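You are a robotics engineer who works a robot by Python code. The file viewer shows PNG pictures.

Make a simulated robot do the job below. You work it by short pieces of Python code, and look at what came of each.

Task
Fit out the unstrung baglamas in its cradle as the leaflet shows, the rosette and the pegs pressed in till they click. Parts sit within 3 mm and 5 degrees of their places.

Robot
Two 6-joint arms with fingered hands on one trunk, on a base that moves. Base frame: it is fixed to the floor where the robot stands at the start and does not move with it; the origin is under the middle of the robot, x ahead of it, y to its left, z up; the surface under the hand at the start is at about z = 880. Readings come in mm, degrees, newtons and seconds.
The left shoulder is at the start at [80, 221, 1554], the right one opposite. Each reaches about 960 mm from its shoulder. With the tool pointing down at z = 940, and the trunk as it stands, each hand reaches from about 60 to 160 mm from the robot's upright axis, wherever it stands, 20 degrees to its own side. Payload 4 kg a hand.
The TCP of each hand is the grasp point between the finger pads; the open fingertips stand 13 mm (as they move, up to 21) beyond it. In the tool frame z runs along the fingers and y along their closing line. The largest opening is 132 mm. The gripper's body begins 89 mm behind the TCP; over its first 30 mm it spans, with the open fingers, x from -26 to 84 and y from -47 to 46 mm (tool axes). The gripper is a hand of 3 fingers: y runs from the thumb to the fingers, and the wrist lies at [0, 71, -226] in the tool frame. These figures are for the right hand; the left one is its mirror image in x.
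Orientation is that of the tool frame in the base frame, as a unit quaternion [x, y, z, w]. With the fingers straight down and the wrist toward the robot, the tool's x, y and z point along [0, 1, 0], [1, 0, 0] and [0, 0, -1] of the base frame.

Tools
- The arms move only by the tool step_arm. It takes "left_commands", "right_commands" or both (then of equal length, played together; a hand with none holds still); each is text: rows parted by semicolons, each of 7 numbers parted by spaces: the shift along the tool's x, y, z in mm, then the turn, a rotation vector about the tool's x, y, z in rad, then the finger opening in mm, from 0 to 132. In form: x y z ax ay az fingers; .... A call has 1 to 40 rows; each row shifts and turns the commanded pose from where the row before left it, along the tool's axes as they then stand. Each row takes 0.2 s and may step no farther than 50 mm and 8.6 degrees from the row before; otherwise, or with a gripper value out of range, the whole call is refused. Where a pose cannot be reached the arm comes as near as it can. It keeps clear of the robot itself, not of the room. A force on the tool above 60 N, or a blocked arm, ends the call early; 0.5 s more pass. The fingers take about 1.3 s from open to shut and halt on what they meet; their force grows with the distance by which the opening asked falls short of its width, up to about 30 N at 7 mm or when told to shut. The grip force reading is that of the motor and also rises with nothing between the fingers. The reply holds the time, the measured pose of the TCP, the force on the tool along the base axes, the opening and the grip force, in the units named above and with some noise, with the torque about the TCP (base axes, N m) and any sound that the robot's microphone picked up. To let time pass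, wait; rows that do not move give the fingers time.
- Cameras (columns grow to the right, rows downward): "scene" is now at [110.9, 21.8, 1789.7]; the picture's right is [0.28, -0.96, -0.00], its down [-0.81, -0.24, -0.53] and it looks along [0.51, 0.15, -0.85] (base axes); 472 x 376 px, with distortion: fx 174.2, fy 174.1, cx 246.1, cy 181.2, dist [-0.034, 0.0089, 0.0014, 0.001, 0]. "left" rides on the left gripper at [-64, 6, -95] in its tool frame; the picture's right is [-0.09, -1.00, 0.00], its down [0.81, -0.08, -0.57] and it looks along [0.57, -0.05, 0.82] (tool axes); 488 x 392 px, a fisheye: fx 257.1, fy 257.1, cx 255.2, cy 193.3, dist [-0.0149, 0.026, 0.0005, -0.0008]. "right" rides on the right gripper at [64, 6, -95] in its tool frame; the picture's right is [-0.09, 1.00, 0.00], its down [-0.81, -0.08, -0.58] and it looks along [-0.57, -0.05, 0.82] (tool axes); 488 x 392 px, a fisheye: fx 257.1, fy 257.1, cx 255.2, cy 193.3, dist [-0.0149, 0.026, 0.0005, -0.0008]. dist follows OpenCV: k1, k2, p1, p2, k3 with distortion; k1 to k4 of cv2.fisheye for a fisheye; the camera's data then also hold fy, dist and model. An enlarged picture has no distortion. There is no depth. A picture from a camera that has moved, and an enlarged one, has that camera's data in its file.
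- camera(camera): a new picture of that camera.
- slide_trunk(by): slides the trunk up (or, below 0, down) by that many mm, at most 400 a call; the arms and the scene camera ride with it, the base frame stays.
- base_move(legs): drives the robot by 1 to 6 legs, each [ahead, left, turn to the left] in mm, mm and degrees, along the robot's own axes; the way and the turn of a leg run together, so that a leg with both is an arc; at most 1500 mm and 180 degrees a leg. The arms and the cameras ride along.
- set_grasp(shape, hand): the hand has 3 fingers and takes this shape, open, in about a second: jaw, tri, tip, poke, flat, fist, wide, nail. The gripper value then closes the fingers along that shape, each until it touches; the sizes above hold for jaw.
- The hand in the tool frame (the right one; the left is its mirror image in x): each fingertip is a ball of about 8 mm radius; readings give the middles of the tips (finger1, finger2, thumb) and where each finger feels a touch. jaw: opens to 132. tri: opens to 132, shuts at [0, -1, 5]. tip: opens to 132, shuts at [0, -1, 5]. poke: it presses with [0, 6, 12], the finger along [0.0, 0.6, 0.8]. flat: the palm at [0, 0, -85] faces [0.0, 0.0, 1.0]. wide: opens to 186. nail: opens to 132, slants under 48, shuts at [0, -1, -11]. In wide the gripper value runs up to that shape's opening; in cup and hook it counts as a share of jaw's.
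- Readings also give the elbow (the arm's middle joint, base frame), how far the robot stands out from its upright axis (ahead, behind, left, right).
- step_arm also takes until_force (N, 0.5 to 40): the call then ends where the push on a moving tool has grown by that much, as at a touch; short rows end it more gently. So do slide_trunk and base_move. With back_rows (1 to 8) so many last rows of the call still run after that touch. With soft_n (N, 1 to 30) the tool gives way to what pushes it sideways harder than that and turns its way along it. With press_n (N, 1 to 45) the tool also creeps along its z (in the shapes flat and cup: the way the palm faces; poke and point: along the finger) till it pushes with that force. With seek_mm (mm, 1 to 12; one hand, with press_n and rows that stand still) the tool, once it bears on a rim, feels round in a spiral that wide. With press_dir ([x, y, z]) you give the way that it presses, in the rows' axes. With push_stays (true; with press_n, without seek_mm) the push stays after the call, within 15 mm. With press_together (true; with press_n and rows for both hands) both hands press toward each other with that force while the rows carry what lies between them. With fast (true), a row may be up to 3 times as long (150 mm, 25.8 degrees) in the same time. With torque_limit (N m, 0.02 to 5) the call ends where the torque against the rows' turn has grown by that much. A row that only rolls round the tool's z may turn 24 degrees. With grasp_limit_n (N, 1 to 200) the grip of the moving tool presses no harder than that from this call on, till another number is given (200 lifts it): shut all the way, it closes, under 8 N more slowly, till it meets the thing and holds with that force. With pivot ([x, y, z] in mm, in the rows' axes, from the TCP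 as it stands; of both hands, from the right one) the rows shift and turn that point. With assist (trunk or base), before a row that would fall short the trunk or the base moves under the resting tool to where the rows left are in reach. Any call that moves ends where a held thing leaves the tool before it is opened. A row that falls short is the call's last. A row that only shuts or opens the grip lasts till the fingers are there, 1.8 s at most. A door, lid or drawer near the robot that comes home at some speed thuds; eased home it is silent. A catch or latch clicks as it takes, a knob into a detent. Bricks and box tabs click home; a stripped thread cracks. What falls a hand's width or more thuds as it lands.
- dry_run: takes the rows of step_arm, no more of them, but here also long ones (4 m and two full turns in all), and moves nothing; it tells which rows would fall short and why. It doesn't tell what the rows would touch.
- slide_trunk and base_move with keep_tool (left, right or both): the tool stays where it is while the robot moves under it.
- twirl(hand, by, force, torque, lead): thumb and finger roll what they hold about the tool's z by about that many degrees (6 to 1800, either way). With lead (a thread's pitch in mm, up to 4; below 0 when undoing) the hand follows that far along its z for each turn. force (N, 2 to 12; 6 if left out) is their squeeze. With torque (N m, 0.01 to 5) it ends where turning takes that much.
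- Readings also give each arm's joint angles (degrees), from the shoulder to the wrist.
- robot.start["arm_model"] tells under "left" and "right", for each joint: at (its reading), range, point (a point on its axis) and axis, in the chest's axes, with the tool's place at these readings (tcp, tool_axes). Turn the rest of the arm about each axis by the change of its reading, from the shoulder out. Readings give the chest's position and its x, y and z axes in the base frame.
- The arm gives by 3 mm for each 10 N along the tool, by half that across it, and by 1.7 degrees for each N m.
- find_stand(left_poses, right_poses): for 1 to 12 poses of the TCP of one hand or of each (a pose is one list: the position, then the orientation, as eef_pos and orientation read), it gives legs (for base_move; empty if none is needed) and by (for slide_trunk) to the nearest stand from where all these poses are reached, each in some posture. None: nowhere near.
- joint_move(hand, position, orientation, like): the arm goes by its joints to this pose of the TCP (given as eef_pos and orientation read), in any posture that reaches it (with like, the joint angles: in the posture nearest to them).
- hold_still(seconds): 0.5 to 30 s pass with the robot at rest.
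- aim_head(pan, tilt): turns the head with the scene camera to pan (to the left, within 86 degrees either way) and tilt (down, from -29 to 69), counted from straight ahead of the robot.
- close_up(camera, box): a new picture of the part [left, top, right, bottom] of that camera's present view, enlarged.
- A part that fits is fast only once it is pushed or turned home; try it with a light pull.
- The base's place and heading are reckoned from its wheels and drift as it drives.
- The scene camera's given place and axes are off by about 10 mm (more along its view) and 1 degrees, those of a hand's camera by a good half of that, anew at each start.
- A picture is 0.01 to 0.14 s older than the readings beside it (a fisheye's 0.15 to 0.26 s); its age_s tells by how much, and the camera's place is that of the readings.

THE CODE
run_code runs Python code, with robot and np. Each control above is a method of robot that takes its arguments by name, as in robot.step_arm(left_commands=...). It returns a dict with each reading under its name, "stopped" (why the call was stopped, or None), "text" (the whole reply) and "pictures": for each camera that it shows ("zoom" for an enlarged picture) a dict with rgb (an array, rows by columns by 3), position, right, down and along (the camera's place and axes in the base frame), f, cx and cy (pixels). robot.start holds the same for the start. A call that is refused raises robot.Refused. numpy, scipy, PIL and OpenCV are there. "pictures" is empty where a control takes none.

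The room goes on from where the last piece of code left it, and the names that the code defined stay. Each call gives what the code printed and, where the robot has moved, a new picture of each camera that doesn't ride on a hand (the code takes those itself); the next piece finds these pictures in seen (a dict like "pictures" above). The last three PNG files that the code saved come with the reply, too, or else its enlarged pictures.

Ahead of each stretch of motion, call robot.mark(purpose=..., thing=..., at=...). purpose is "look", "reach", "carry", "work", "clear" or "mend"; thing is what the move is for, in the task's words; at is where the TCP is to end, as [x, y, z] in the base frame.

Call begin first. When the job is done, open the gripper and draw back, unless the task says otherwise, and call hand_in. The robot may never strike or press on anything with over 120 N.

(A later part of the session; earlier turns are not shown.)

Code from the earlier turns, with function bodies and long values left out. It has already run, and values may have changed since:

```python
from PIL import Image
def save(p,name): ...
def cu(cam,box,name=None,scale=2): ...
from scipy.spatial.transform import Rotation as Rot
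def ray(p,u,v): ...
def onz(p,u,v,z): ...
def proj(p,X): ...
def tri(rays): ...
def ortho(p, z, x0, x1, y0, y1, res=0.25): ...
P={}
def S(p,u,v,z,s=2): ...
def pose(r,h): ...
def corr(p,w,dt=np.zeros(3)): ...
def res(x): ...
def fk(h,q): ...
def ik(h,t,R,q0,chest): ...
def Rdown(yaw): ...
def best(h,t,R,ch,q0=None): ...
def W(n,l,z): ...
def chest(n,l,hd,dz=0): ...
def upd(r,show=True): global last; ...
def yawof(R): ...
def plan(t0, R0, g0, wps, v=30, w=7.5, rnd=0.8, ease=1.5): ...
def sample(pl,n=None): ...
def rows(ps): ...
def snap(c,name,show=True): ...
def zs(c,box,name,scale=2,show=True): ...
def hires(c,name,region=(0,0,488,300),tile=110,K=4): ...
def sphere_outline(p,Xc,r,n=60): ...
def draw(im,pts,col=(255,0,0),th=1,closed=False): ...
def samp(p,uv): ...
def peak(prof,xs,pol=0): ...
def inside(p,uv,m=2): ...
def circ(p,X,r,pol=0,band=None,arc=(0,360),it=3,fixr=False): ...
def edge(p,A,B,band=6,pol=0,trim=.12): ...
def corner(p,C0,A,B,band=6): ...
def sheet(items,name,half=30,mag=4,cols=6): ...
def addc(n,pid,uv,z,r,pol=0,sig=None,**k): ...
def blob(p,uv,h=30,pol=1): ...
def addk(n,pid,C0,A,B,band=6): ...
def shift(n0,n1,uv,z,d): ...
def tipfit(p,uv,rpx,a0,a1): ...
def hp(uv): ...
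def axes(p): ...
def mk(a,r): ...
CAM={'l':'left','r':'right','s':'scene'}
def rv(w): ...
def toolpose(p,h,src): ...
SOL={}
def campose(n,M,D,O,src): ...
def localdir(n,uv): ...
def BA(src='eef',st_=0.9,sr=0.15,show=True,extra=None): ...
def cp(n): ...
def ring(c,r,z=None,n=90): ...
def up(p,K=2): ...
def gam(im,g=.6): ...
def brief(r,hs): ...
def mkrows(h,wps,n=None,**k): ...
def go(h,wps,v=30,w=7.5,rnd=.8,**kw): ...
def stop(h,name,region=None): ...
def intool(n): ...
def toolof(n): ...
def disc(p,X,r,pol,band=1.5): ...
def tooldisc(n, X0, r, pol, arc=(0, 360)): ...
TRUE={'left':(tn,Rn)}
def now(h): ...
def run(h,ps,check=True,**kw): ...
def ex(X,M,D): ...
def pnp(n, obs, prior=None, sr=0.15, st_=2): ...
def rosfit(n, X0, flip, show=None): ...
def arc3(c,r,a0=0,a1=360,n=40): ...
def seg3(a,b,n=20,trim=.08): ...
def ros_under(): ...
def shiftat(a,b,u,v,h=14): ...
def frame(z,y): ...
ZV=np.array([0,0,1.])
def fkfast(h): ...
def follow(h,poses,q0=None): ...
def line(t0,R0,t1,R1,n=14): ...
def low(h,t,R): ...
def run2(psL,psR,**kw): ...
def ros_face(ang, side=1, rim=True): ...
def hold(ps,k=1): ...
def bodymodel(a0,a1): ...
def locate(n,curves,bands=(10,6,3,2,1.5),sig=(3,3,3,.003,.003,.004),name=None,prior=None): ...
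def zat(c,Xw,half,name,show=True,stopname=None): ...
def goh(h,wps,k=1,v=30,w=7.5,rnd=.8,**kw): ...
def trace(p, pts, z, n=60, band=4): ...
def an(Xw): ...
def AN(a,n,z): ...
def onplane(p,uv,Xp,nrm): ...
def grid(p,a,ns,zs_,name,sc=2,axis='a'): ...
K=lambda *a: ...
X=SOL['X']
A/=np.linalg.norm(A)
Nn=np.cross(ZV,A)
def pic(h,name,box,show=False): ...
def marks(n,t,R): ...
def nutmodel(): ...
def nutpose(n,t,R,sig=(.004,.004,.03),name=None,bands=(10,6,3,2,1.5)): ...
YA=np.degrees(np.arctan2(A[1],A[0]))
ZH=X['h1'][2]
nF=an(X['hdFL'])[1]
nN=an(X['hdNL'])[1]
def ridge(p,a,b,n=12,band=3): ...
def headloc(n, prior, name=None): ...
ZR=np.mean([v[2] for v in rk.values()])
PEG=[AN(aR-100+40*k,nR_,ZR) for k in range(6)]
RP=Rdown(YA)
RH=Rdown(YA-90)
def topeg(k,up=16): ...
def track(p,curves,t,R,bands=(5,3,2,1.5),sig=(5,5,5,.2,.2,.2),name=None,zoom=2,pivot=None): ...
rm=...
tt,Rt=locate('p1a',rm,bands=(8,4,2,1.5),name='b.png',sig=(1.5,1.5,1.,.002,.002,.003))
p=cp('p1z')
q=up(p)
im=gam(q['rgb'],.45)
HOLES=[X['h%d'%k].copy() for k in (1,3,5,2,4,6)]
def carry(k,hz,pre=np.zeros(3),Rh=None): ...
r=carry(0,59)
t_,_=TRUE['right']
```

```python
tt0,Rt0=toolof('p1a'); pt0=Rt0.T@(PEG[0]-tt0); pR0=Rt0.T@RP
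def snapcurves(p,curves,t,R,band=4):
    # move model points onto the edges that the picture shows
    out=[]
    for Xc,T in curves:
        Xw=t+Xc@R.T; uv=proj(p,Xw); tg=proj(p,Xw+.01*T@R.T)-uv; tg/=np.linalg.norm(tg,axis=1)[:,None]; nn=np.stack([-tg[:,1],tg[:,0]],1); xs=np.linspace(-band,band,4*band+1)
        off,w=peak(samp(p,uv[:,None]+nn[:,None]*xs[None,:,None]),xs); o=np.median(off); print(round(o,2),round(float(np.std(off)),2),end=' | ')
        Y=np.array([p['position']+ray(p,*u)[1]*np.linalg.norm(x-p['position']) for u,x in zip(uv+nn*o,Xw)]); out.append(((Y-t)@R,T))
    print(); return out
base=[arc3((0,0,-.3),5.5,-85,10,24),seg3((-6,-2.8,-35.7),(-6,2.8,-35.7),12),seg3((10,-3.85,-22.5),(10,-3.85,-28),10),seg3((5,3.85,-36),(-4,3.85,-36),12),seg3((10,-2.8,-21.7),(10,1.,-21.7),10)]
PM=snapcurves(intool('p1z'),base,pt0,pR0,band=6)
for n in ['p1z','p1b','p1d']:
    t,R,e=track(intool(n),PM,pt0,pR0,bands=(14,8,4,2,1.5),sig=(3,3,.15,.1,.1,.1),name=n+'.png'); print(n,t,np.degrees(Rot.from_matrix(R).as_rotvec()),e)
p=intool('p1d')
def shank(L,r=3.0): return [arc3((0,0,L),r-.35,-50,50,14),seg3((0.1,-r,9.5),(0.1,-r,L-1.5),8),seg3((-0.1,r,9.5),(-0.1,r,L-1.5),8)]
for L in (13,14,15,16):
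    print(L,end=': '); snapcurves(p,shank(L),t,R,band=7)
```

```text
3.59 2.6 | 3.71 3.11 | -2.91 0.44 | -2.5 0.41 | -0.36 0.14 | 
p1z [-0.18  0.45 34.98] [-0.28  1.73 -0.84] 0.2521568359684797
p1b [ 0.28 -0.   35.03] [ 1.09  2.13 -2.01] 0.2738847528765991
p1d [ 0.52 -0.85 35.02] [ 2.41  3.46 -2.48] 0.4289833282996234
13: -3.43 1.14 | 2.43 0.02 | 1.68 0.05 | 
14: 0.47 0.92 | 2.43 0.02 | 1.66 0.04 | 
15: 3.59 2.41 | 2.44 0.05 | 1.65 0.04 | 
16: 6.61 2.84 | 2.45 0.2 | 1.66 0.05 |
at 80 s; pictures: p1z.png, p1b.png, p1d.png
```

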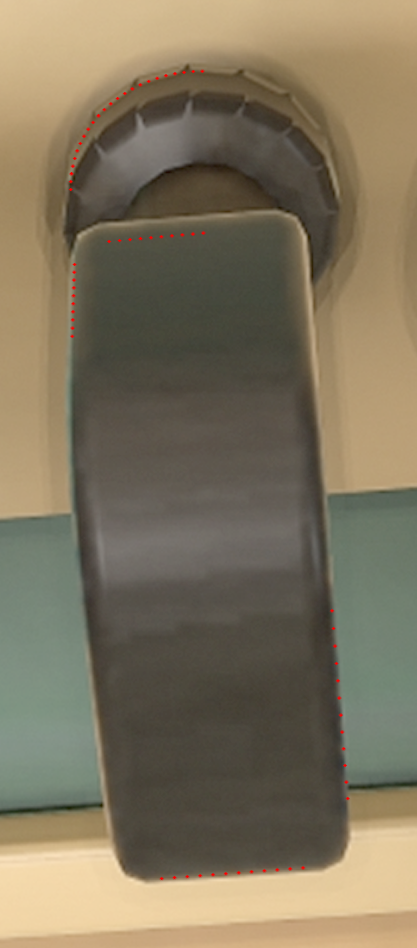

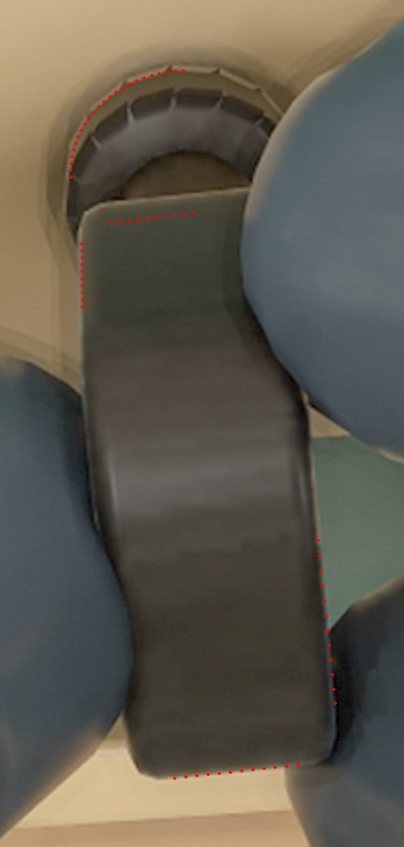

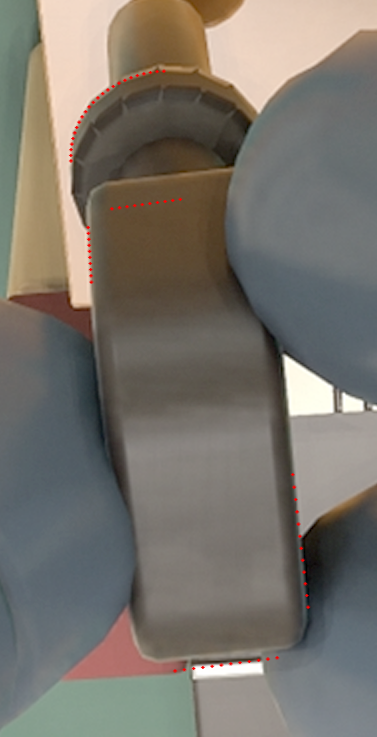

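```python
p=intool('p1z')
def tomodel(p,uv,t,R,z=None,x=None):
    o,d=ray(p,*hp(uv)); o=R.T@(o-t); d=R.T@d
    return o+d*((z-o[2])/d[2] if z is not None else (x-o[0])/d[0])
print('collar rim',tomodel(p,(535,69),pt0,pR0,z=0),tomodel(p,(410,200),pt0,pR0,z=-1),tomodel(p,(683,205),pt0,pR0,z=-1))
print('lower edge',tomodel(p,(530,217),pt0,pR0,x=10),'far top',tomodel(p,(575,877),pt0,pR0,z=-35.7))
print('sides',tomodel(p,(414,330),pt0,pR0,x=9.5),tomodel(p,(658,330),pt0,pR0,x=9.5),tomodel(p,(436,700),pt0,pR0,z=-35.5),tomodel(p,(683,700),pt0,pR0,z=-35.5))
```

```text
collar rim [ 5.16  0.19 -0.  ] [ 0.38 -5.23 -1.  ] [-0.84  5.66 -1.  ]
lower edge [ 10.     0.13 -21.67] far top [ -7.25   0.08 -35.7 ]
sides [  9.5   -3.75 -27.87] [  9.5    4.1  -29.11] [  0.2   -3.85 -35.5 ] [ -0.5    4.05 -35.5 ]
at 80 s; pictures: none, as the robot has not moved
```

```python
pt1=pt0+pR0@[-0.3,0.17,0]
PM=[arc3((0,0,-.1),5.45,-80,10,24),seg3((-6.95,-2.6,-35.7),(-6.95,2.6,-35.7),12),seg3((9.8,-3.93,-23),(9.8,-3.93,-28),10),seg3((3,3.9,-35.5),(-4,3.9,-35.5),12),seg3((10.3,-2.6,-21.67),(10.3,1.,-21.67),10)]
for n in ['p1z','p1b','p1d']:
    t,R,e=track(intool(n),PM,pt1 if n!='p1d' else pt1+[0,-1.3,0],pR0 if n!='p1d' else rv([.035,0,-.02])@pR0,bands=(4,2,1.5) if n=='p1z' else (7,4,2,1.5),sig=(3,3,.15,.1,.1,.1),name=n+'.png'); print(n,t,np.degrees(Rot.from_matrix(R).as_rotvec()),e)
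p=intool('p1d')
for L in (13,14,15,16):
    print(L,end=': '); snapcurves(p,shank(L),t,R,band=7)
def holeloc(n,ids,r=3.42,name=None,extra=[]):
    cs=[arc3(X['h%d'%k],r,a0_,a1_,24) for k,a0_,a1_ in ids]+extra
    return locate(n,cs,bands=(6,3,2,1.5),sig=(2,2,2,.004,.004,.005),name=name)
tt,Rt=holeloc('p1c',[(2,0,360),(3,0,360),(4,0,360),(1,YA-100,YA+60)],name='b.png')
SOL['D']['p1d']=SOL['D']['p1c']; print(circ(cp('p1d'),X['h1'],3.45,0,band=.7,arc=(YA-130,YA+80)),X['h1'])
```

```text
p1z [-0.57  0.65 35.02] [-0.4   0.11  0.05] 0.241364122644446
p1b [-0.01  0.26 34.85] [ 0.83  0.07 -0.98] 0.2857091622972966
p1d [ 0.06 -0.74 35.01] [ 2.46  0.71 -1.5 ] 0.30196632054567163
13: 0.57 2.93 | 1.1 0.32 | 1.31 0.74 | 
14: -5.88 0.55 | 1.18 0.24 | 1.27 0.62 | 
15: -4.64 1.04 | 1.23 0.19 | 1.3 0.46 | 
16: -1.28 0.98 | 1.23 0.15 | 1.26 0.3 | 
locate p1c [ 749.75    9.65 1021.36] yaw -158.22 d [-0.85 -0.55 -0.24] [0.01 0.07 0.04] res 0.24
(array([748.77,   8.97, 961.93]), np.float64(3.4339471006713334), 0.038034095908555665) [748.9    8.93 961.93]
at 80 s; pictures: p1b.png, p1d.png, b.png
```

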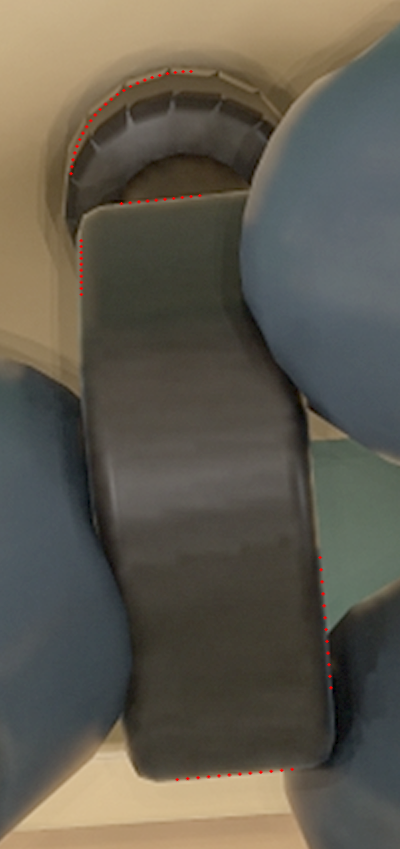

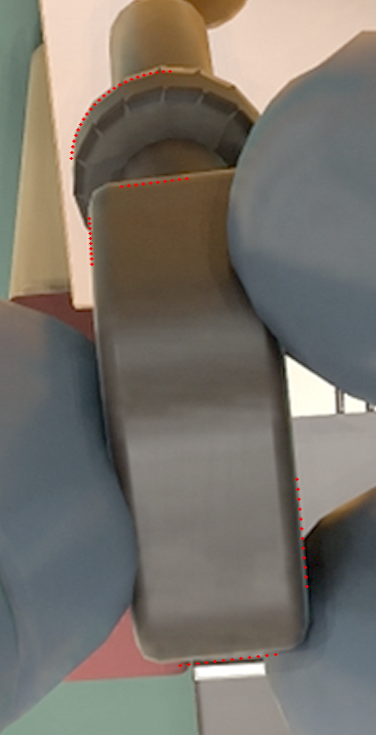

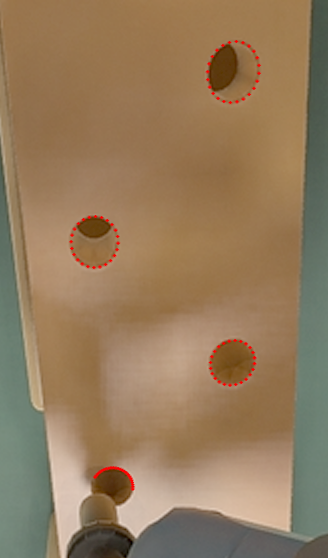

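```python
LS=16.2; PMS=PM+[arc3((0,0,LS),2.65,-50,50,14),seg3((0.1,-3,10),(0.1,-3,LS-2),8),seg3((-0.1,3,10),(-0.1,3,LS-2),8)]
def pegpose(n,t,R,name=None,bands=(6,3,2,1.5),model=None):
    t,R,e=track(intool(n),model or PMS,t,R,bands=bands,sig=(3,3,.1,.1,.1,.1),name=name); print('peg',t,np.degrees(Rot.from_matrix(R).as_rotvec()),'tip',t+LS*R[:,2],round(e,2)); return t,R
pt,pR=pegpose('p1d',t,rv([0,-.006,0])@R,name='a.png',bands=(3,2,1.5))
TRUE['right']=(tt,Rt); Rh=RH@pR.T; tip=pt+LS*pR[:,2]; tgt=HOLES[0]+[0,0,2.0]-Rh@tip; print(tgt-tt)
r=goh('right',[(tgt,Rh,0)],k=3,v=5,rnd=.4)
pic('right','p1e',[150,60,370,240]); pic('right','p1f',[225,120,295,215])
pt,pR=pegpose('p1f',pt,pR,name='b.png')
tt,Rt=holeloc('p1e',[(2,0,360),(3,0,360),(4,0,360)],name='c.png'); print('tip-hole (a,n,z)',an(tt+Rt@(pt+LS*pR[:,2]))-an(HOLES[0]),'axis',(Rt@pR)[:,2])
```

```text
peg [ 0.26 -0.63 34.97] [ 2.27  0.55 -1.58] tip [ 0.41 -1.28 51.16] 0.24
[-0.12 -0.52 -6.25]
t 81.7 stopped: None
right [748.9, 7.8, 1014.5] F [0.0, 0.0, -0.3] T [0.0, 0.02, -0.01] w 5.2 grip 6.5 q [12.9, 16.6, 0.0, 86.4, 7.5, -65.7, 168.7]
  | left_mean force: [0.2, -0.05, -0.42]
  | right_mean force: [-0.02, 0.42, -0.46]
  | right_touch: [[10.1, 3.5, 5.0], [-10.1, 5.1, 5.2], [0.3, -2.7, 4.2]]
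expected [ 749.63    9.13 1015.1 ] -160.22
peg [ 0.2  -0.66 35.11] [ 2.32  0.48 -1.65] tip [ 0.33 -1.31 51.3 ] 0.25
locate p1e [ 749.17    9.07 1015.37] yaw -160.12 d [0.27 1.27 0.87] [0.06 0.03 0.24] res 0.28
tip-hole (a,n,z) [-0.08 -0.35  2.12] axis [ 0. -0. -1.]
at 82 s; pictures: scene, a.png, b.png, c.png
```

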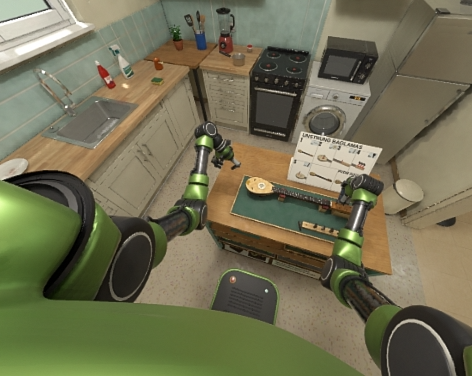

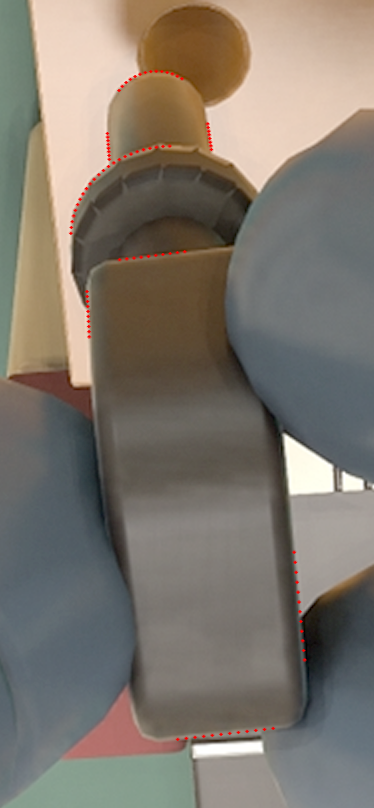

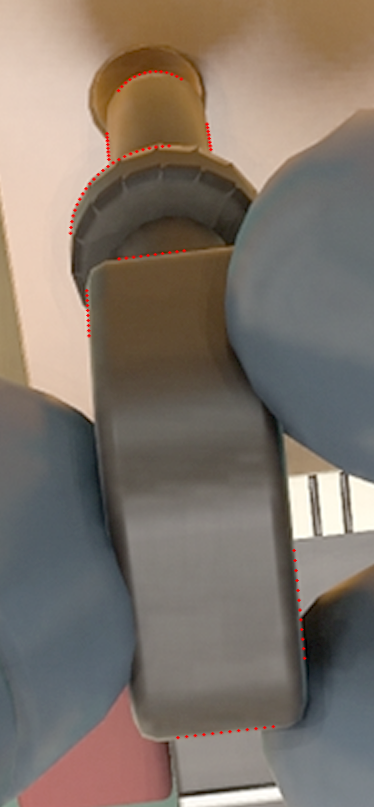

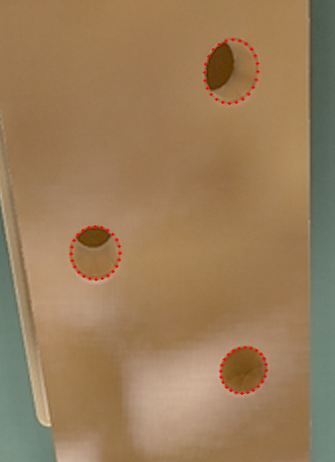

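```python
TRUE['right']=(tt,Rt)
def vrows(R,steps,g,first=np.zeros(3)):
    o=[]
    for i,s in enumerate(steps): d=R.T@(np.array([0,0,-s])+(first if i==0 else 0)); o.append('%.2f %.2f %.2f 0 0 0 %.1f'%(*d,g))
    return '; '.join(o)
robot.mark(purpose='work',thing='peg 1: press it in till it clicks',at=(HOLES[0]+[0,0,35]).tolist())
r=run('right',vrows(Rt,[1,2,2.5,3,3,2.5,1.5,1],0,.3*Nn),until_force=3)
pic('right','p1g',[225,120,295,215]); Image.fromarray(gam(up(P['p1g'])['rgb'],.5)).save('a.png')
```

```text
t 83.4 stopped: stopped in row 6 (right hand): the force on the tool changed by as much as was asked; the commanded pose now lies on the row's line, as far along as the tool got
right [749.4, 9.2, 1006.1] F [-0.9, -0.2, -0.3] T [0.03, 0.03, 0.02] w 5.5 grip 5.8 q [12.9, 16.6, 0.0, 85.0, 7.6, -64.4, 168.5]
  | right_touch: [[10.0, 4.3, 4.5], [-9.8, 5.0, 4.5], [-0.5, -3.8, 4.6]]
  | stopped in row 6 (right hand): the force on the tool changed by as much as was asked; the commanded pose now lies on the row's line, as far along as the tool got
expected [ 749.67   10.47 1006.97] -160.12
at 84 s; pictures: scene, a.png
```

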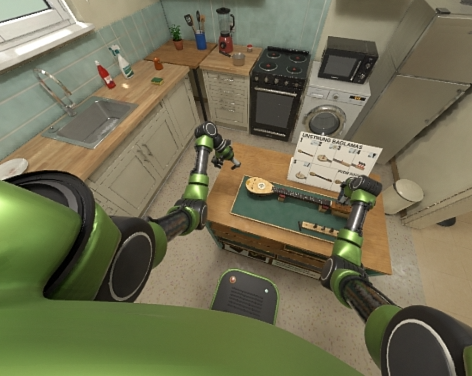

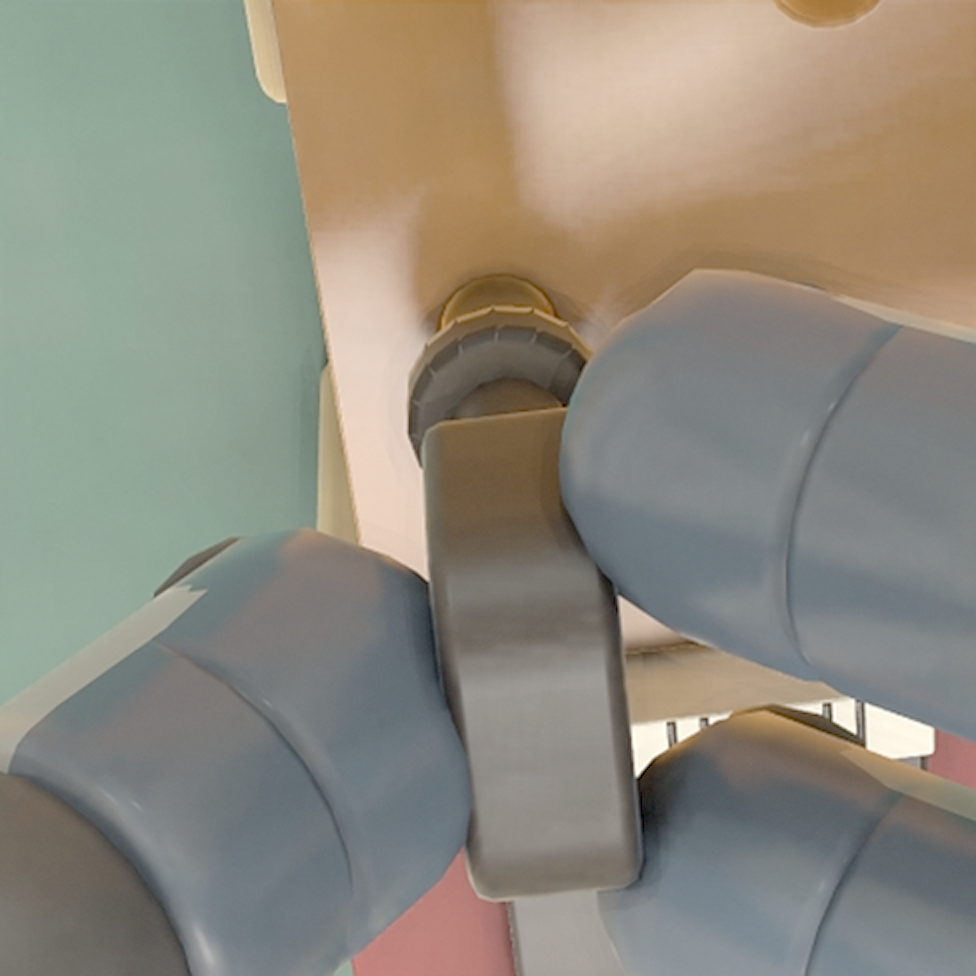

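```python
dn=(Rt.T@np.array([0,0,-1.])).round(4).tolist()
r=run('right','; '.join(['0 0 0 0 0 0 0']*8),press_n=5,press_dir=dn); print(r['right_fingertips'])
pic('right','p1h',[150,60,370,240]); pic('right','p1i',[225,120,295,215])
pt,pR=pegpose('p1i',pt,pR,name='b.png',model=PM)
tt,Rt=holeloc('p1h',[(2,0,360),(3,0,360)],name='c.png'); print('collar-hole (a,n,z)',an(tt+Rt@pt)-an(HOLES[0]),'axis',(Rt@pR)[:,2])
```

```text
t 85.3 stopped: None
right [748.8, 10.9, 1002.4] F [0.5, -0.1, 3.8] T [0.0, -0.01, 0.01] w 4.7 grip 5.9 q [12.8, 16.5, 0.0, 84.2, 7.6, -63.5, 168.4]
  | left_mean force: [0.02, -0.15, 0.07]
  | right_mean force: [-0.02, -0.2, 2.57]
  | right_touch: [[10.0, 3.3, 4.9], [-9.5, 4.0, 4.5], [-0.6, -4.0, 4.3]]
expected [ 749.07   12.17 1003.27] -160.12
[[12.3, 9.2, 4.8], [-12.0, 9.9, 4.3], [0.2, -10.9, 3.6]]
peg [ 0.39 -1.08 35.03] [ 1.78  1.43 -2.49] tip [ 0.79 -1.59 51.21] 0.15
locate p1h [ 749.09    9.57 1001.98] yaw -160.43 d [ 0.29 -1.33 -0.42] [-0.01  0.01 -0.04] res 0.18
collar-hole (a,n,z) [-0.4   0.18  5.  ] axis [ 0.   -0.02 -1.  ]
at 85 s; pictures: scene, b.png, c.png
```

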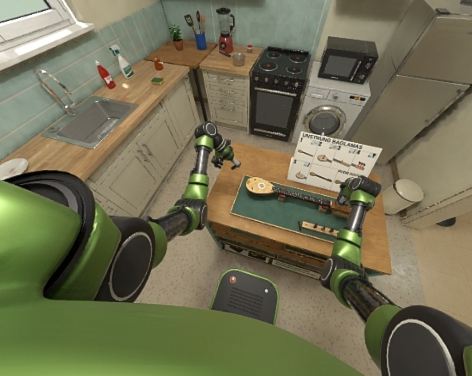

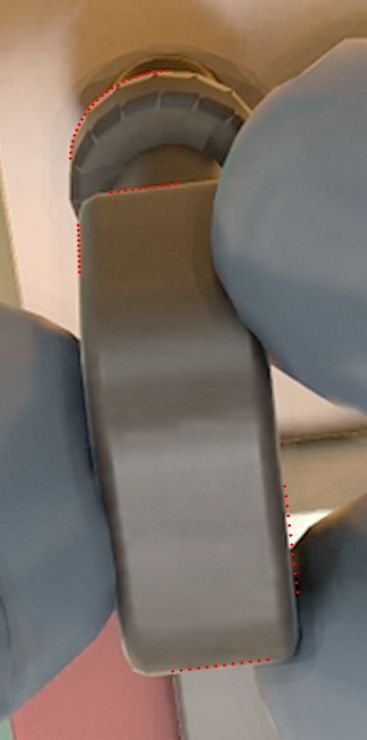

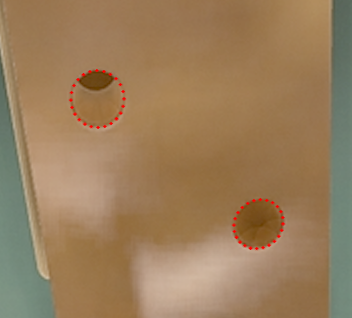

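```python
TRUE['right']=(tt,Rt)
r=run('right','; '.join(['0 0 0 0 0 0 0']*8),press_n=9,press_dir=dn,grasp_limit_n=8); print(r['right_fingertips'])
pic('right','p1j',[150,60,370,240]); pic('right','p1k',[225,120,295,215])
def pegfree(n,t,R,name=None):
    t,R,e=track(intool(n),PM,t,R,bands=(12,8,4,2,1.5),sig=(3,3,3,.1,.005,.1),name=name); print('peg',t,np.degrees(Rot.from_matrix(R).as_rotvec()),round(e,2)); return t,R
pR_=rv([.035,.008,-.03]); pt,pR=pegfree('p1k',pt,pR_,name='b.png')
tt,Rt=holeloc('p1j',[(2,0,360),(3,0,360)]); print('collar-hole (a,n,z)',an(tt+Rt@pt)-an(HOLES[0]),'axis',(Rt@pR)[:,2])
Image.fromarray(gam(up(P['p1k'])['rgb'],.5)).save('a.png')
```

```text
t 87.2 stopped: None
right [749.6, 10.3, 998.3] F [0.6, 0.5, 7.1] T [0.03, -0.02, 0.03] w 5.4 grip 8.2 q [12.9, 16.5, 0.0, 83.6, 7.7, -62.8, 168.3]
  | left_mean force: [0.24, 0.12, 0.15]
  | right_mean force: [0.04, -0.13, 6.19]
  | right_touch: [[11.3, 3.9, 4.9], [-8.8, 3.4, 4.1], [0.3, -4.6, 4.1]]
expected [749.89   8.97 997.88] -160.43
[[11.3, 10.1, 4.5], [-13.1, 9.4, 4.4], [0.4, -9.9, 4.1]]
peg [-0.97 -0.66 35.58] [ 1.33  0.55 -2.74] 0.17
locate p1j [749.56   9.73 999.01] yaw -160.34 d [-0.04 -0.57  0.71] [-0.    0.02 -0.13] res 0.2
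collar-hole (a,n,z) [-1.75  0.38  1.5 ] axis [-0.01 -0.01 -1.  ]
at 87 s; pictures: scene, b.png, a.png
```

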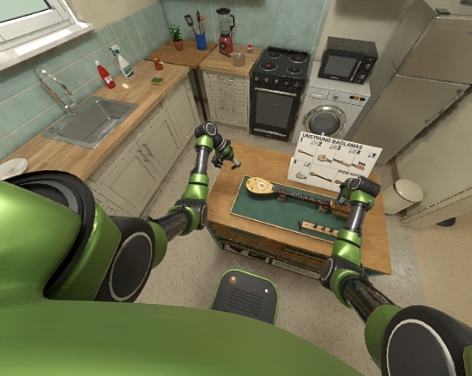

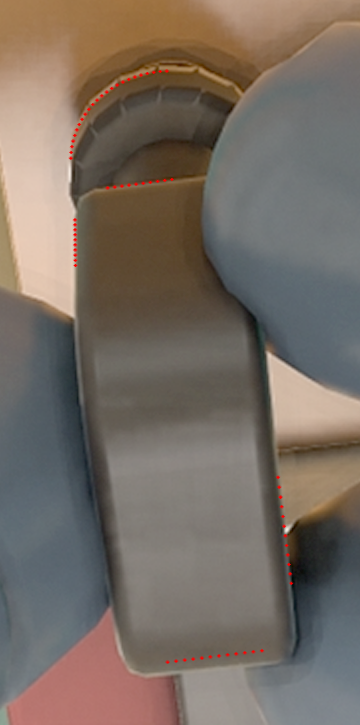

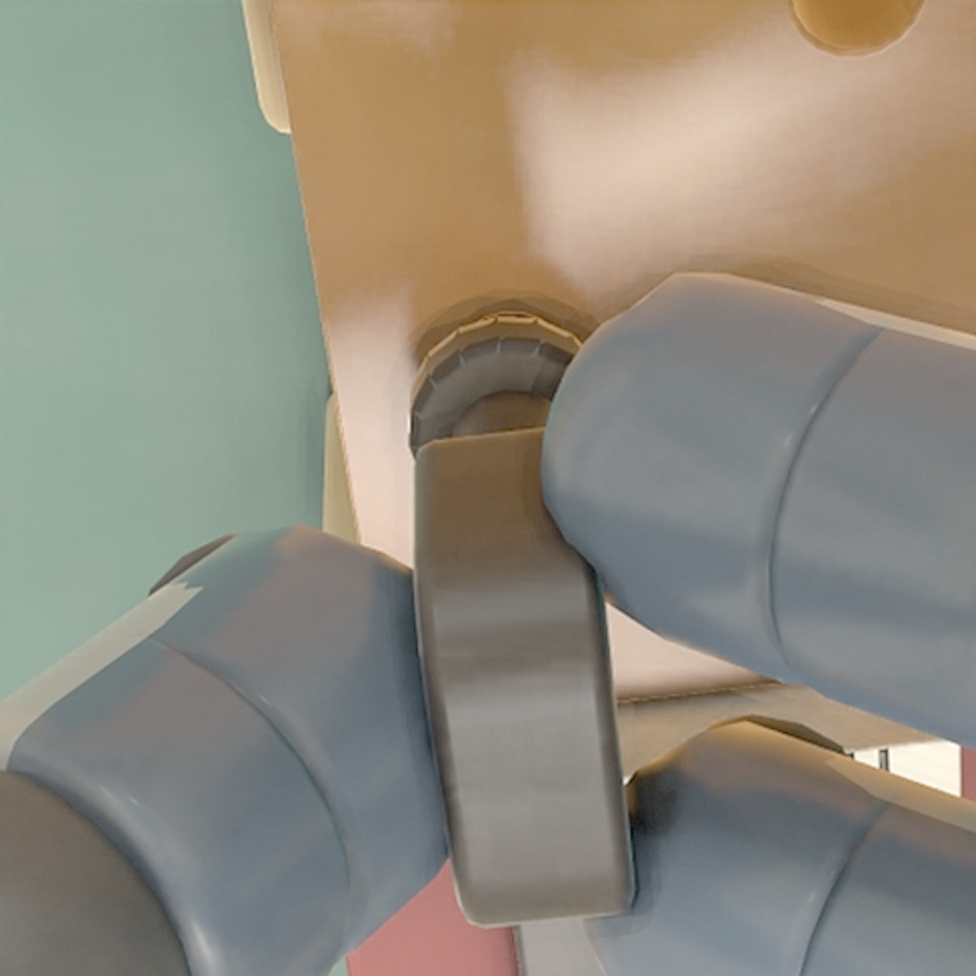

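```python
def onaxis(n,k,name=None,z0=3):
    # peg on the axis of hole k: its collar height, lean and turn
    p=cp(n); best_=None
    for zz in np.arange(-1,7,1.):
        t,R,e=track(p,PM,HOLES[k]+[0,0,zz],RH,bands=(5,3,2,1.5),sig=(.05,.05,3,.02,.02,.08))
        uv=proj(p,t+np.vstack([c[0] for c in PM])@R.T); sc=np.mean(np.linalg.norm(samp(p,uv+[0,1.2])-samp(p,uv-[0,1.2]),axis=1)+np.linalg.norm(samp(p,uv+[1.2,0])-samp(p,uv-[1.2,0]),axis=1))
        if best_ is None or sc>best_[0]: best_=(sc,t,R,e)
    _,t,R,e=best_; t,R,e=track(p,PM,t,R,bands=(2,1.5),sig=(.05,.05,3,.02,.02,.08),name=name)
    print('collar over wood',round(t[2]-HOLES[k][2],2),'lean/turn',np.degrees(Rot.from_matrix(RH.T@R).as_rotvec()),round(e,2)); return t,R
SOL['D']['p1k']=SOL['D']['p1j']; SOL['D']['p1i']=SOL['D']['p1h']
onaxis('p1i',0); onaxis('p1k',0,'a.png')
p=cp('p1c'); ims=[]
for k in (3,4):
    q=up(p,8); im=gam(q['rgb'],.5)
    for dz,col in [(0,(255,0,0)),(10,(0,255,0)),(14,(0,255,255)),(17,(255,255,0))]: draw(im,proj(q,ring(X['h%d'%k]-[0,0,dz],3.43)),col)
    u,v=proj(q,X['h%d'%k]).astype(int); ims.append(im[v-260:v+200,u-230:u+230] if v>260 else im[:460,u-230:u+230])
Image.fromarray(np.hstack(ims)).save('b.png')
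```

```text
collar over wood 5.37 lean/turn [-0.78  1.13 -0.38] 0.29
collar over wood 3.68 lean/turn [-1.17  1.14 -1.04] 0.24
at 87 s; pictures: a.png, b.png
```

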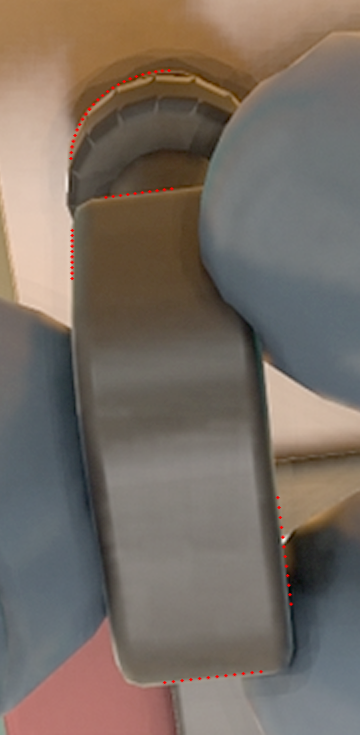

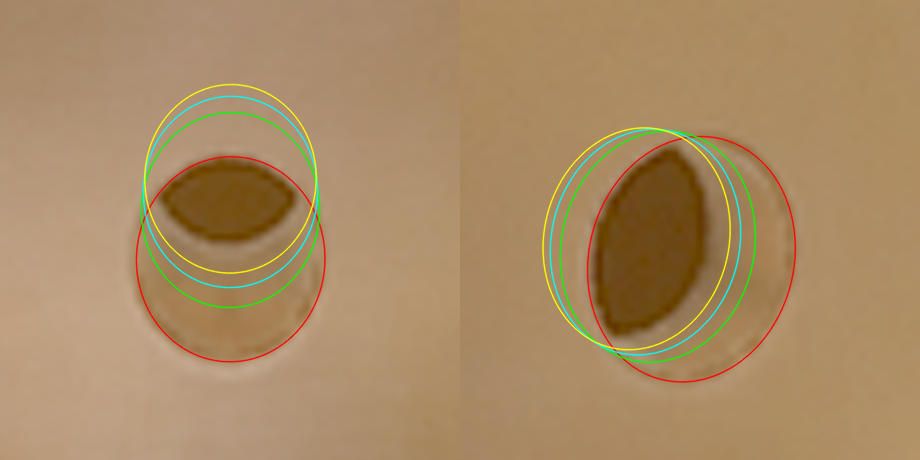

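```python
TRUE['right']=(tt,Rt)
r=run('right',vrows(Rt,[0,4,4,0,-2],0),grasp_limit_n=14); print(r['right_fingertips'])
pic('right','p1l',[150,60,370,240]); pic('right','p1m',[225,120,295,215])
tt,Rt=holeloc('p1l',[(2,0,360),(3,0,360)]); SOL['D']['p1m']=SOL['D']['p1l']; onaxis('p1m',0,'b.png')
Image.fromarray(gam(up(P['p1m'])['rgb'],.5)).save('a.png')
```

```text
t 88.4 stopped: None
right [749.5, 10.8, 992.8] F [0.3, -0.3, 9.8] T [0.0, -0.01, -0.05] w 6.3 grip 13.7 q [12.7, 16.5, 0.0, 82.7, 7.7, -61.8, 168.3]
  | right_touch: [[11.5, 4.5, 3.4], [-8.9, 5.5, 4.6], [0.9, -3.0, 2.7]]
  | heard: snap
expected [749.57   9.72 993.01] -160.34
[[12.5, 8.2, 3.9], [-12.1, 10.0, 5.0], [0.6, -8.9, 2.8]]
locate p1l [749.31  10.36 992.54] yaw -160.37 d [-0.19 -0.44 -0.26] [ 0.    0.01 -0.01] res 0.24
collar over wood 2.65 lean/turn [ 0.29 -1.9  -3.85] 0.16
at 88 s; pictures: scene, b.png, a.png
```

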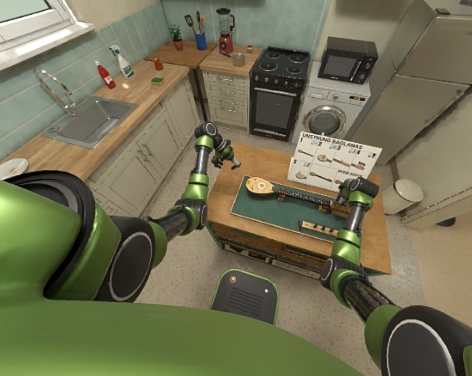

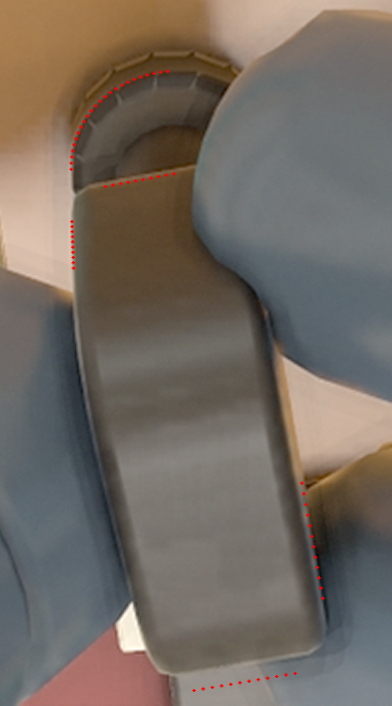

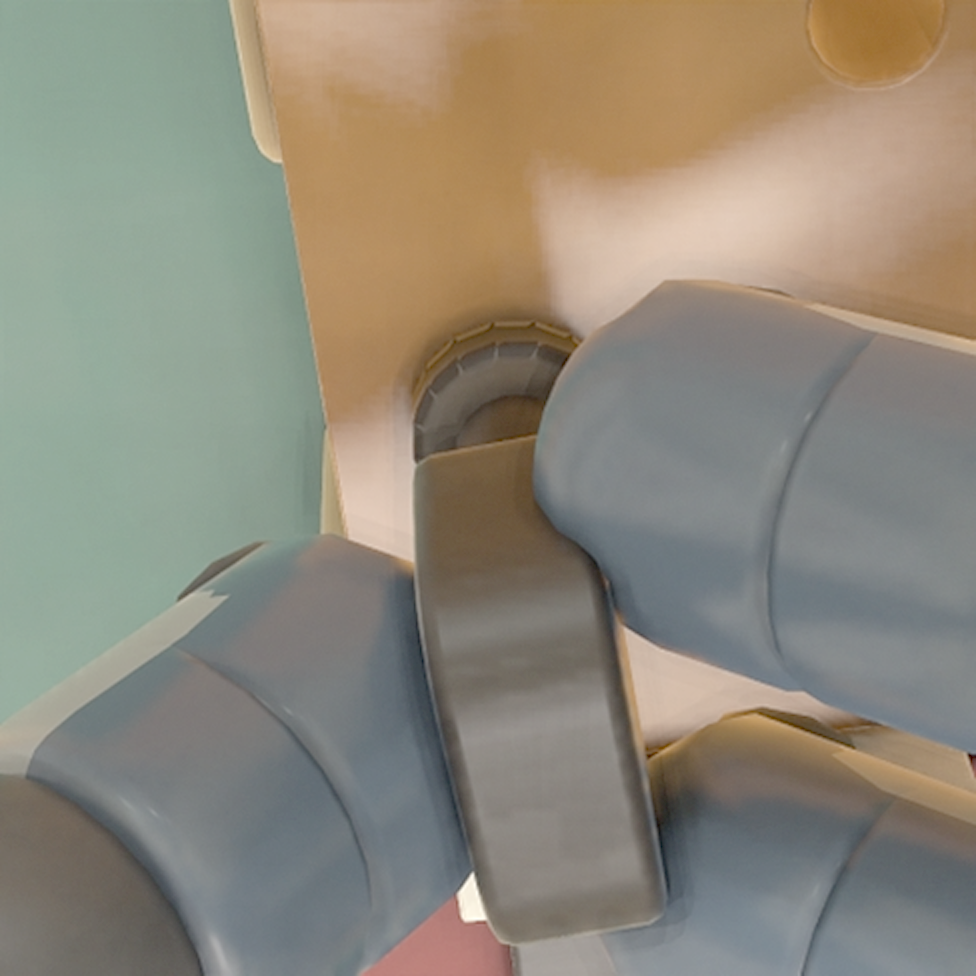

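```python
def seated(n,k,name=None,yaw0=0,z0=0,lean=.012):
    p=cp(n); t,R,e=track(p,PM,HOLES[k]+[0,0,z0],RH@rv([0,0,np.radians(yaw0)]),bands=(6,4,2,1.5),sig=(.15,.15,.7,lean,lean,.1),name=name)
    print('collar over wood',round(t[2]-HOLES[k][2],2),'off',(t-HOLES[k])[:2],'lean/turn',np.degrees(Rot.from_matrix(RH.T@R).as_rotvec()),round(e,2)); return t,R
seated('p1m',0,'b.png',-6)
p=cp('p1m'); zt=HOLES[0][2]+36
for a,b in [((498,943),(660,918))]:
    d=an(onz(p,*hp(b),zt))-an(onz(p,*hp(a),zt)); print('far top edge',d,np.degrees(np.arctan2(d[0],-d[1])))
N_=edge(p,hp((628,660)),hp((664,890)),3); d=np.cross(N_,ZV); d/=np.linalg.norm(d); print('top right edge',np.degrees(np.arctan((d@Nn)/(d@A))))
N_=edge(p,hp((440,700)),hp((478,900)),3); d=np.cross(N_,ZV); d/=np.linalg.norm(d); print('top left edge',np.degrees(np.arctan((d@Nn)/(d@A))))
```

```text
collar over wood -0.52 off [-0.31  0.39] lean/turn [ 0.02  0.09 -5.13] 0.26
far top edge [ 0.38 -7.14  0.  ] 3.013530279608708
top right edge 2.7390294356364415
top left edge 0.4925417658783297
at 88 s; pictures: b.png
```

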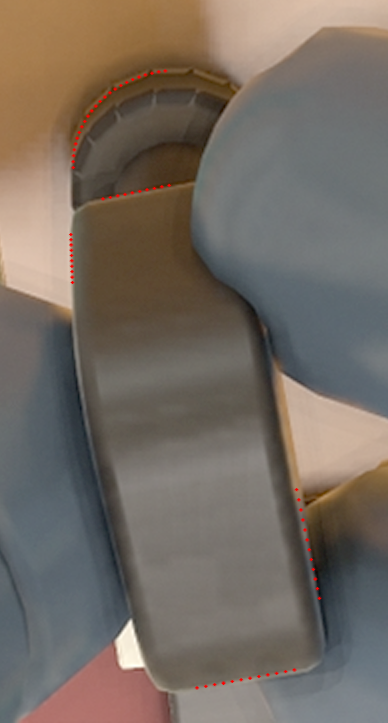

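```python
TRUE['right']=(tt,Rt)
s='0 0 -1.5 0 0 0.02 0; 0 0 -1.3 0 0 0.02 0; 0 0 -0.7 0 0 0.018 0; 0 0 0 0 0 0 0; 0 0 0 0 0 0 0; 0 0 0 0 0 0 0'
r=run('right',s)
if r:
    print(r['right_fingertips'])
    pic('right','p1n',[150,60,370,240]); pic('right','p1o',[225,120,295,215])
    tt,Rt=holeloc('p1n',[(2,0,360),(3,0,360)]); SOL['D']['p1o']=SOL['D']['p1n']; seated('p1o',0,'b.png',-3)
```

```text
t 89.6 stopped: None
right [749.5, 10.4, 992.7] F [0.7, 1.9, 3.4] T [0.0, 0.02, 0.01] w 5.7 grip 13.8 q [12.4, 16.3, 0.0, 83.1, 5.1, -62.0, 172.3]
  | left_mean force: [-0.03, 0.2, -0.34]
  | right_mean force: [0.95, 1.07, 2.01]
  | right_touch: [[11.0, 3.2, 3.3], [-7.3, 6.8, 4.9], [1.3, -2.4, 2.9]]
expected [749.44  10.37 996.03] -163.7
[[12.5, 8.2, 3.9], [-12.1, 10.0, 5.0], [0.6, -8.9, 2.8]]
locate p1n [748.85   9.84 993.21] yaw -163.52 d [-0.65 -0.56  0.51] [-0.01  0.01 -0.02] res 0.18
collar over wood -0.25 off [-0.27  0.21] lean/turn [-0.37 -0.3  -0.41] 0.41
at 90 s; pictures: scene, b.png
```

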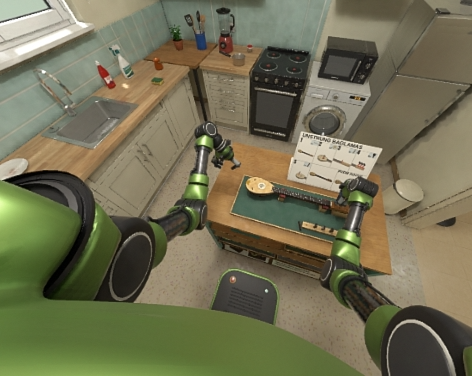

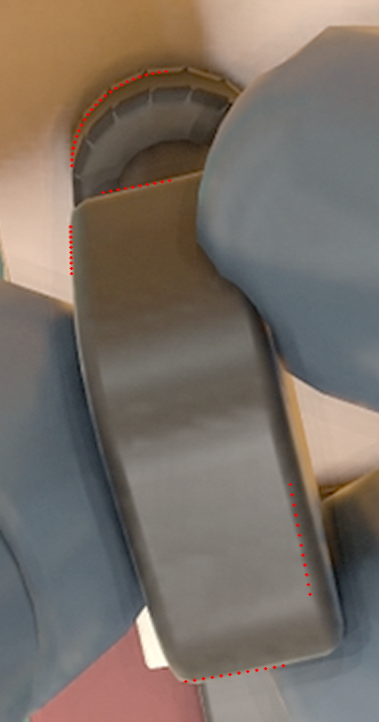

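```python
for y0 in (-4,-6): seated('p1o',0,'b.png',y0)
for n in ['p1z','p1d','p1k','p1m','p1o']:
    p=cp(n) if n!='p1d' else cp('p1d'); print(n,end=' ')
    c0=(PEG[0] if n=='p1z' else HOLES[0])
Image.fromarray(np.hstack([gam(up(P[n])['rgb'],.5)[280:976,360:760] for n in ['p1f','p1k','p1m','p1o']])).save('a.png')
zat('scene',W(858,-330,915),11,'S20',stopname='s2')
```

```text
collar over wood -0.29 off [-0.21  0.27] lean/turn [-0.38 -0.42 -5.27] 0.28
collar over wood -0.29 off [-0.22  0.27] lean/turn [-0.38 -0.42 -5.27] 0.28
p1z p1d p1k p1m p1o
at 90 s; pictures: b.png, a.png, S20.png
```

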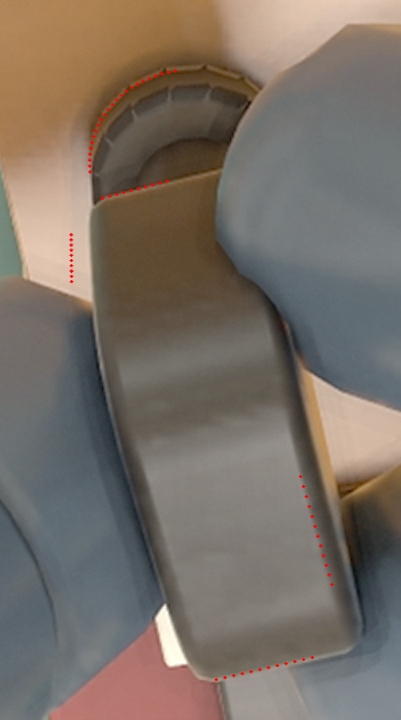

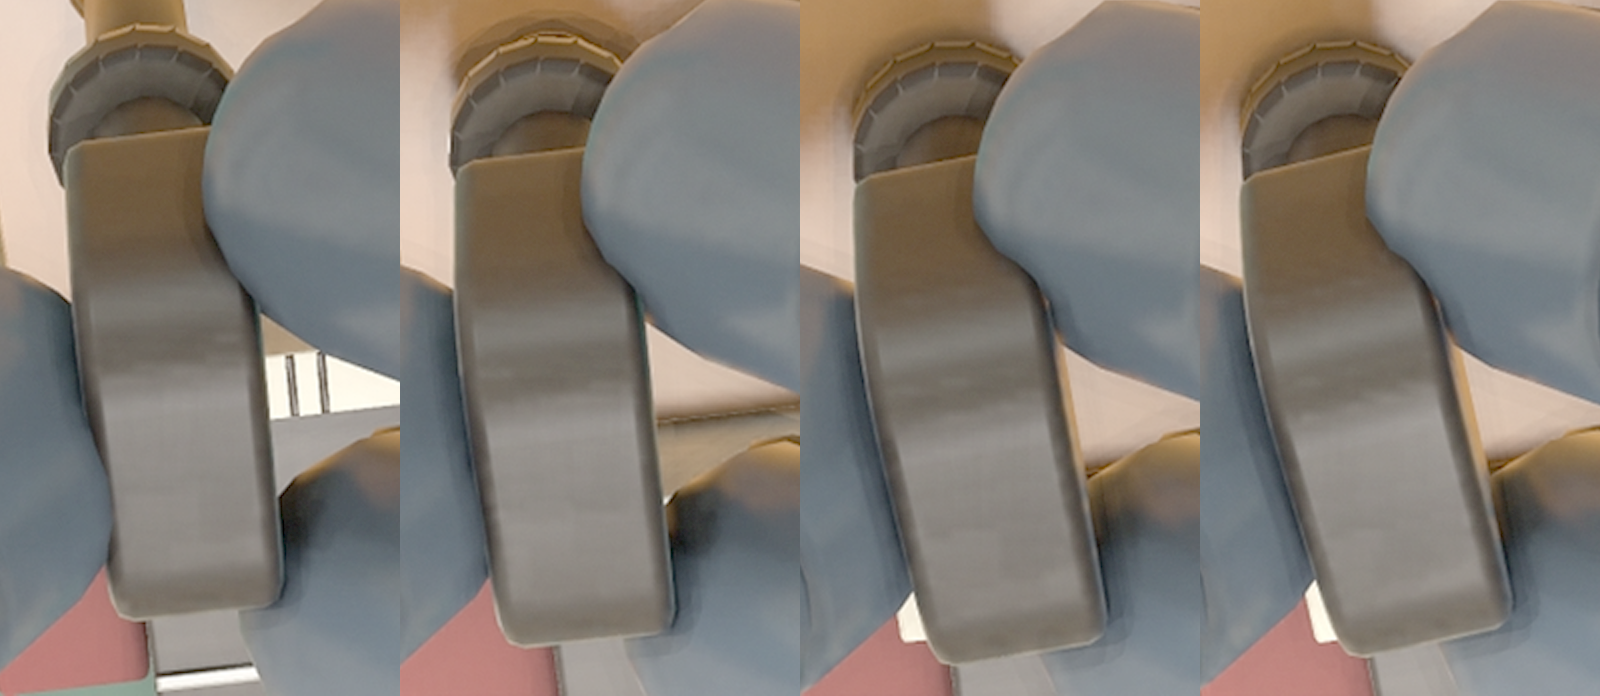

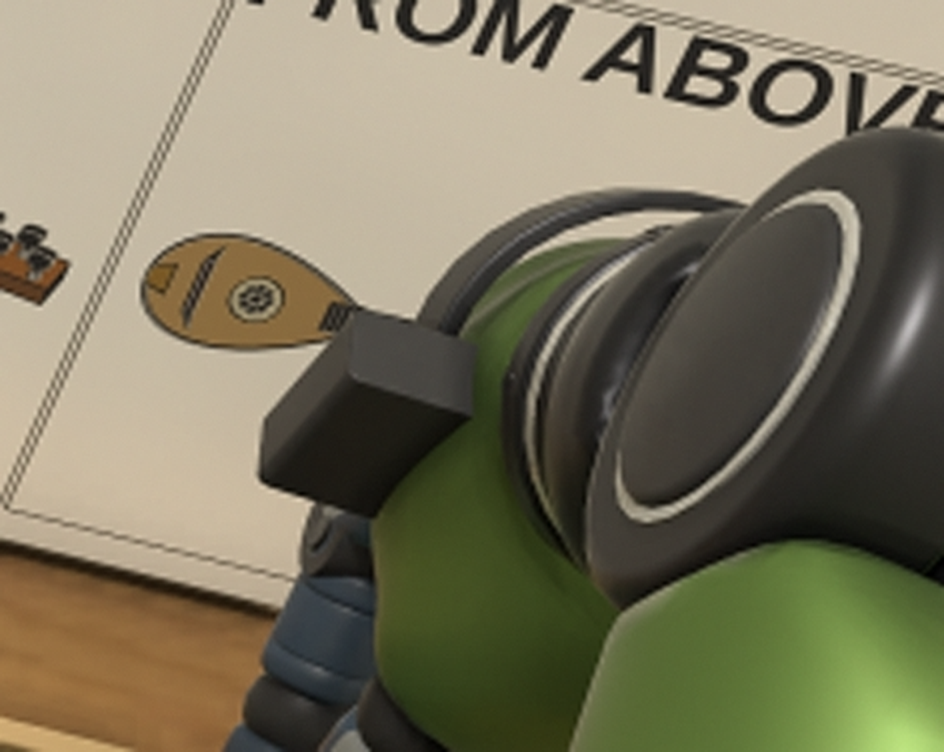

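```python
TRUE['right']=(tt,Rt)
robot.mark(purpose='clear',thing='peg 1',at=(tt+[0,0,2]).tolist())
r=run('right','0 0 -0.8 0 0 0 17; 0 0 0 0 0 0 17; 0 0 0 0 0 0 17; 0 0 0 0 0 0 17')
pic('right','p1p',[150,60,370,240]); pic('right','p1q',[225,135,295,215])
tt,Rt=holeloc('p1p',[(2,0,360),(3,0,360)],extra=[seg3(AN(92,nF,ZH),AN(135,nF,ZH),30),seg3(AN(100,nN,ZH),AN(135,nN,ZH),30)],name='c.png'); SOL['D']['p1q']=SOL['D']['p1p']
PMF=PM+[arc3((0,0,-.1),5.45,10,80,18),seg3((9.8,3.93,-23),(9.8,3.93,-30),10),seg3((3,-3.9,-35.5),(-4,-3.9,-35.5),12),seg3((10.3,1,-21.67),(10.3,2.8,-21.67),6)]
def seated(n,k,name=None,yaw0=0,z0=0,lean=.03,model=None,bands=(9,6,4,2,1.5)):
    p=cp(n); t,R,e=track(p,model or PM,HOLES[k]+[0,0,z0],RH@rv([0,0,np.radians(yaw0)]),bands=bands,sig=(.15,.15,.7,lean,lean,.1),name=name)
    print('collar over wood',round(t[2]-HOLES[k][2],2),'off',(t-HOLES[k])[:2],'lean/turn',np.degrees(Rot.from_matrix(RH.T@R).as_rotvec()),round(e,2)); return t,R
seated('p1q',0,'b.png',-5,model=PMF); Image.fromarray(gam(up(P['p1q'])['rgb'],.5)).save('a.png')
```

```text
t 91.2 stopped: None
right [749.8, 9.9, 992.7] F [-0.8, -0.4, -0.4] T [0.0, 0.02, -0.02] w 16.1 grip 0.0 q [12.4, 16.3, 0.0, 83.1, 5.1, -62.0, 172.3]
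  | left_mean force: [0.08, -0.12, 0.16]
  | right_mean force: [0.06, -0.05, -0.06]
expected [748.88   9.85 994.01] -163.52
locate p1p [749.1    9.46 992.68] yaw -163.61 d [-0.7  -0.44 -0.02] [ 0.07  0.05 -0.07] res 0.22
collar over wood -1.1 off [ 0.05 -0.19] lean/turn [ 0.55  1.31 -3.28] 0.23
at 91 s; pictures: scene, c.png, b.png, a.png
```

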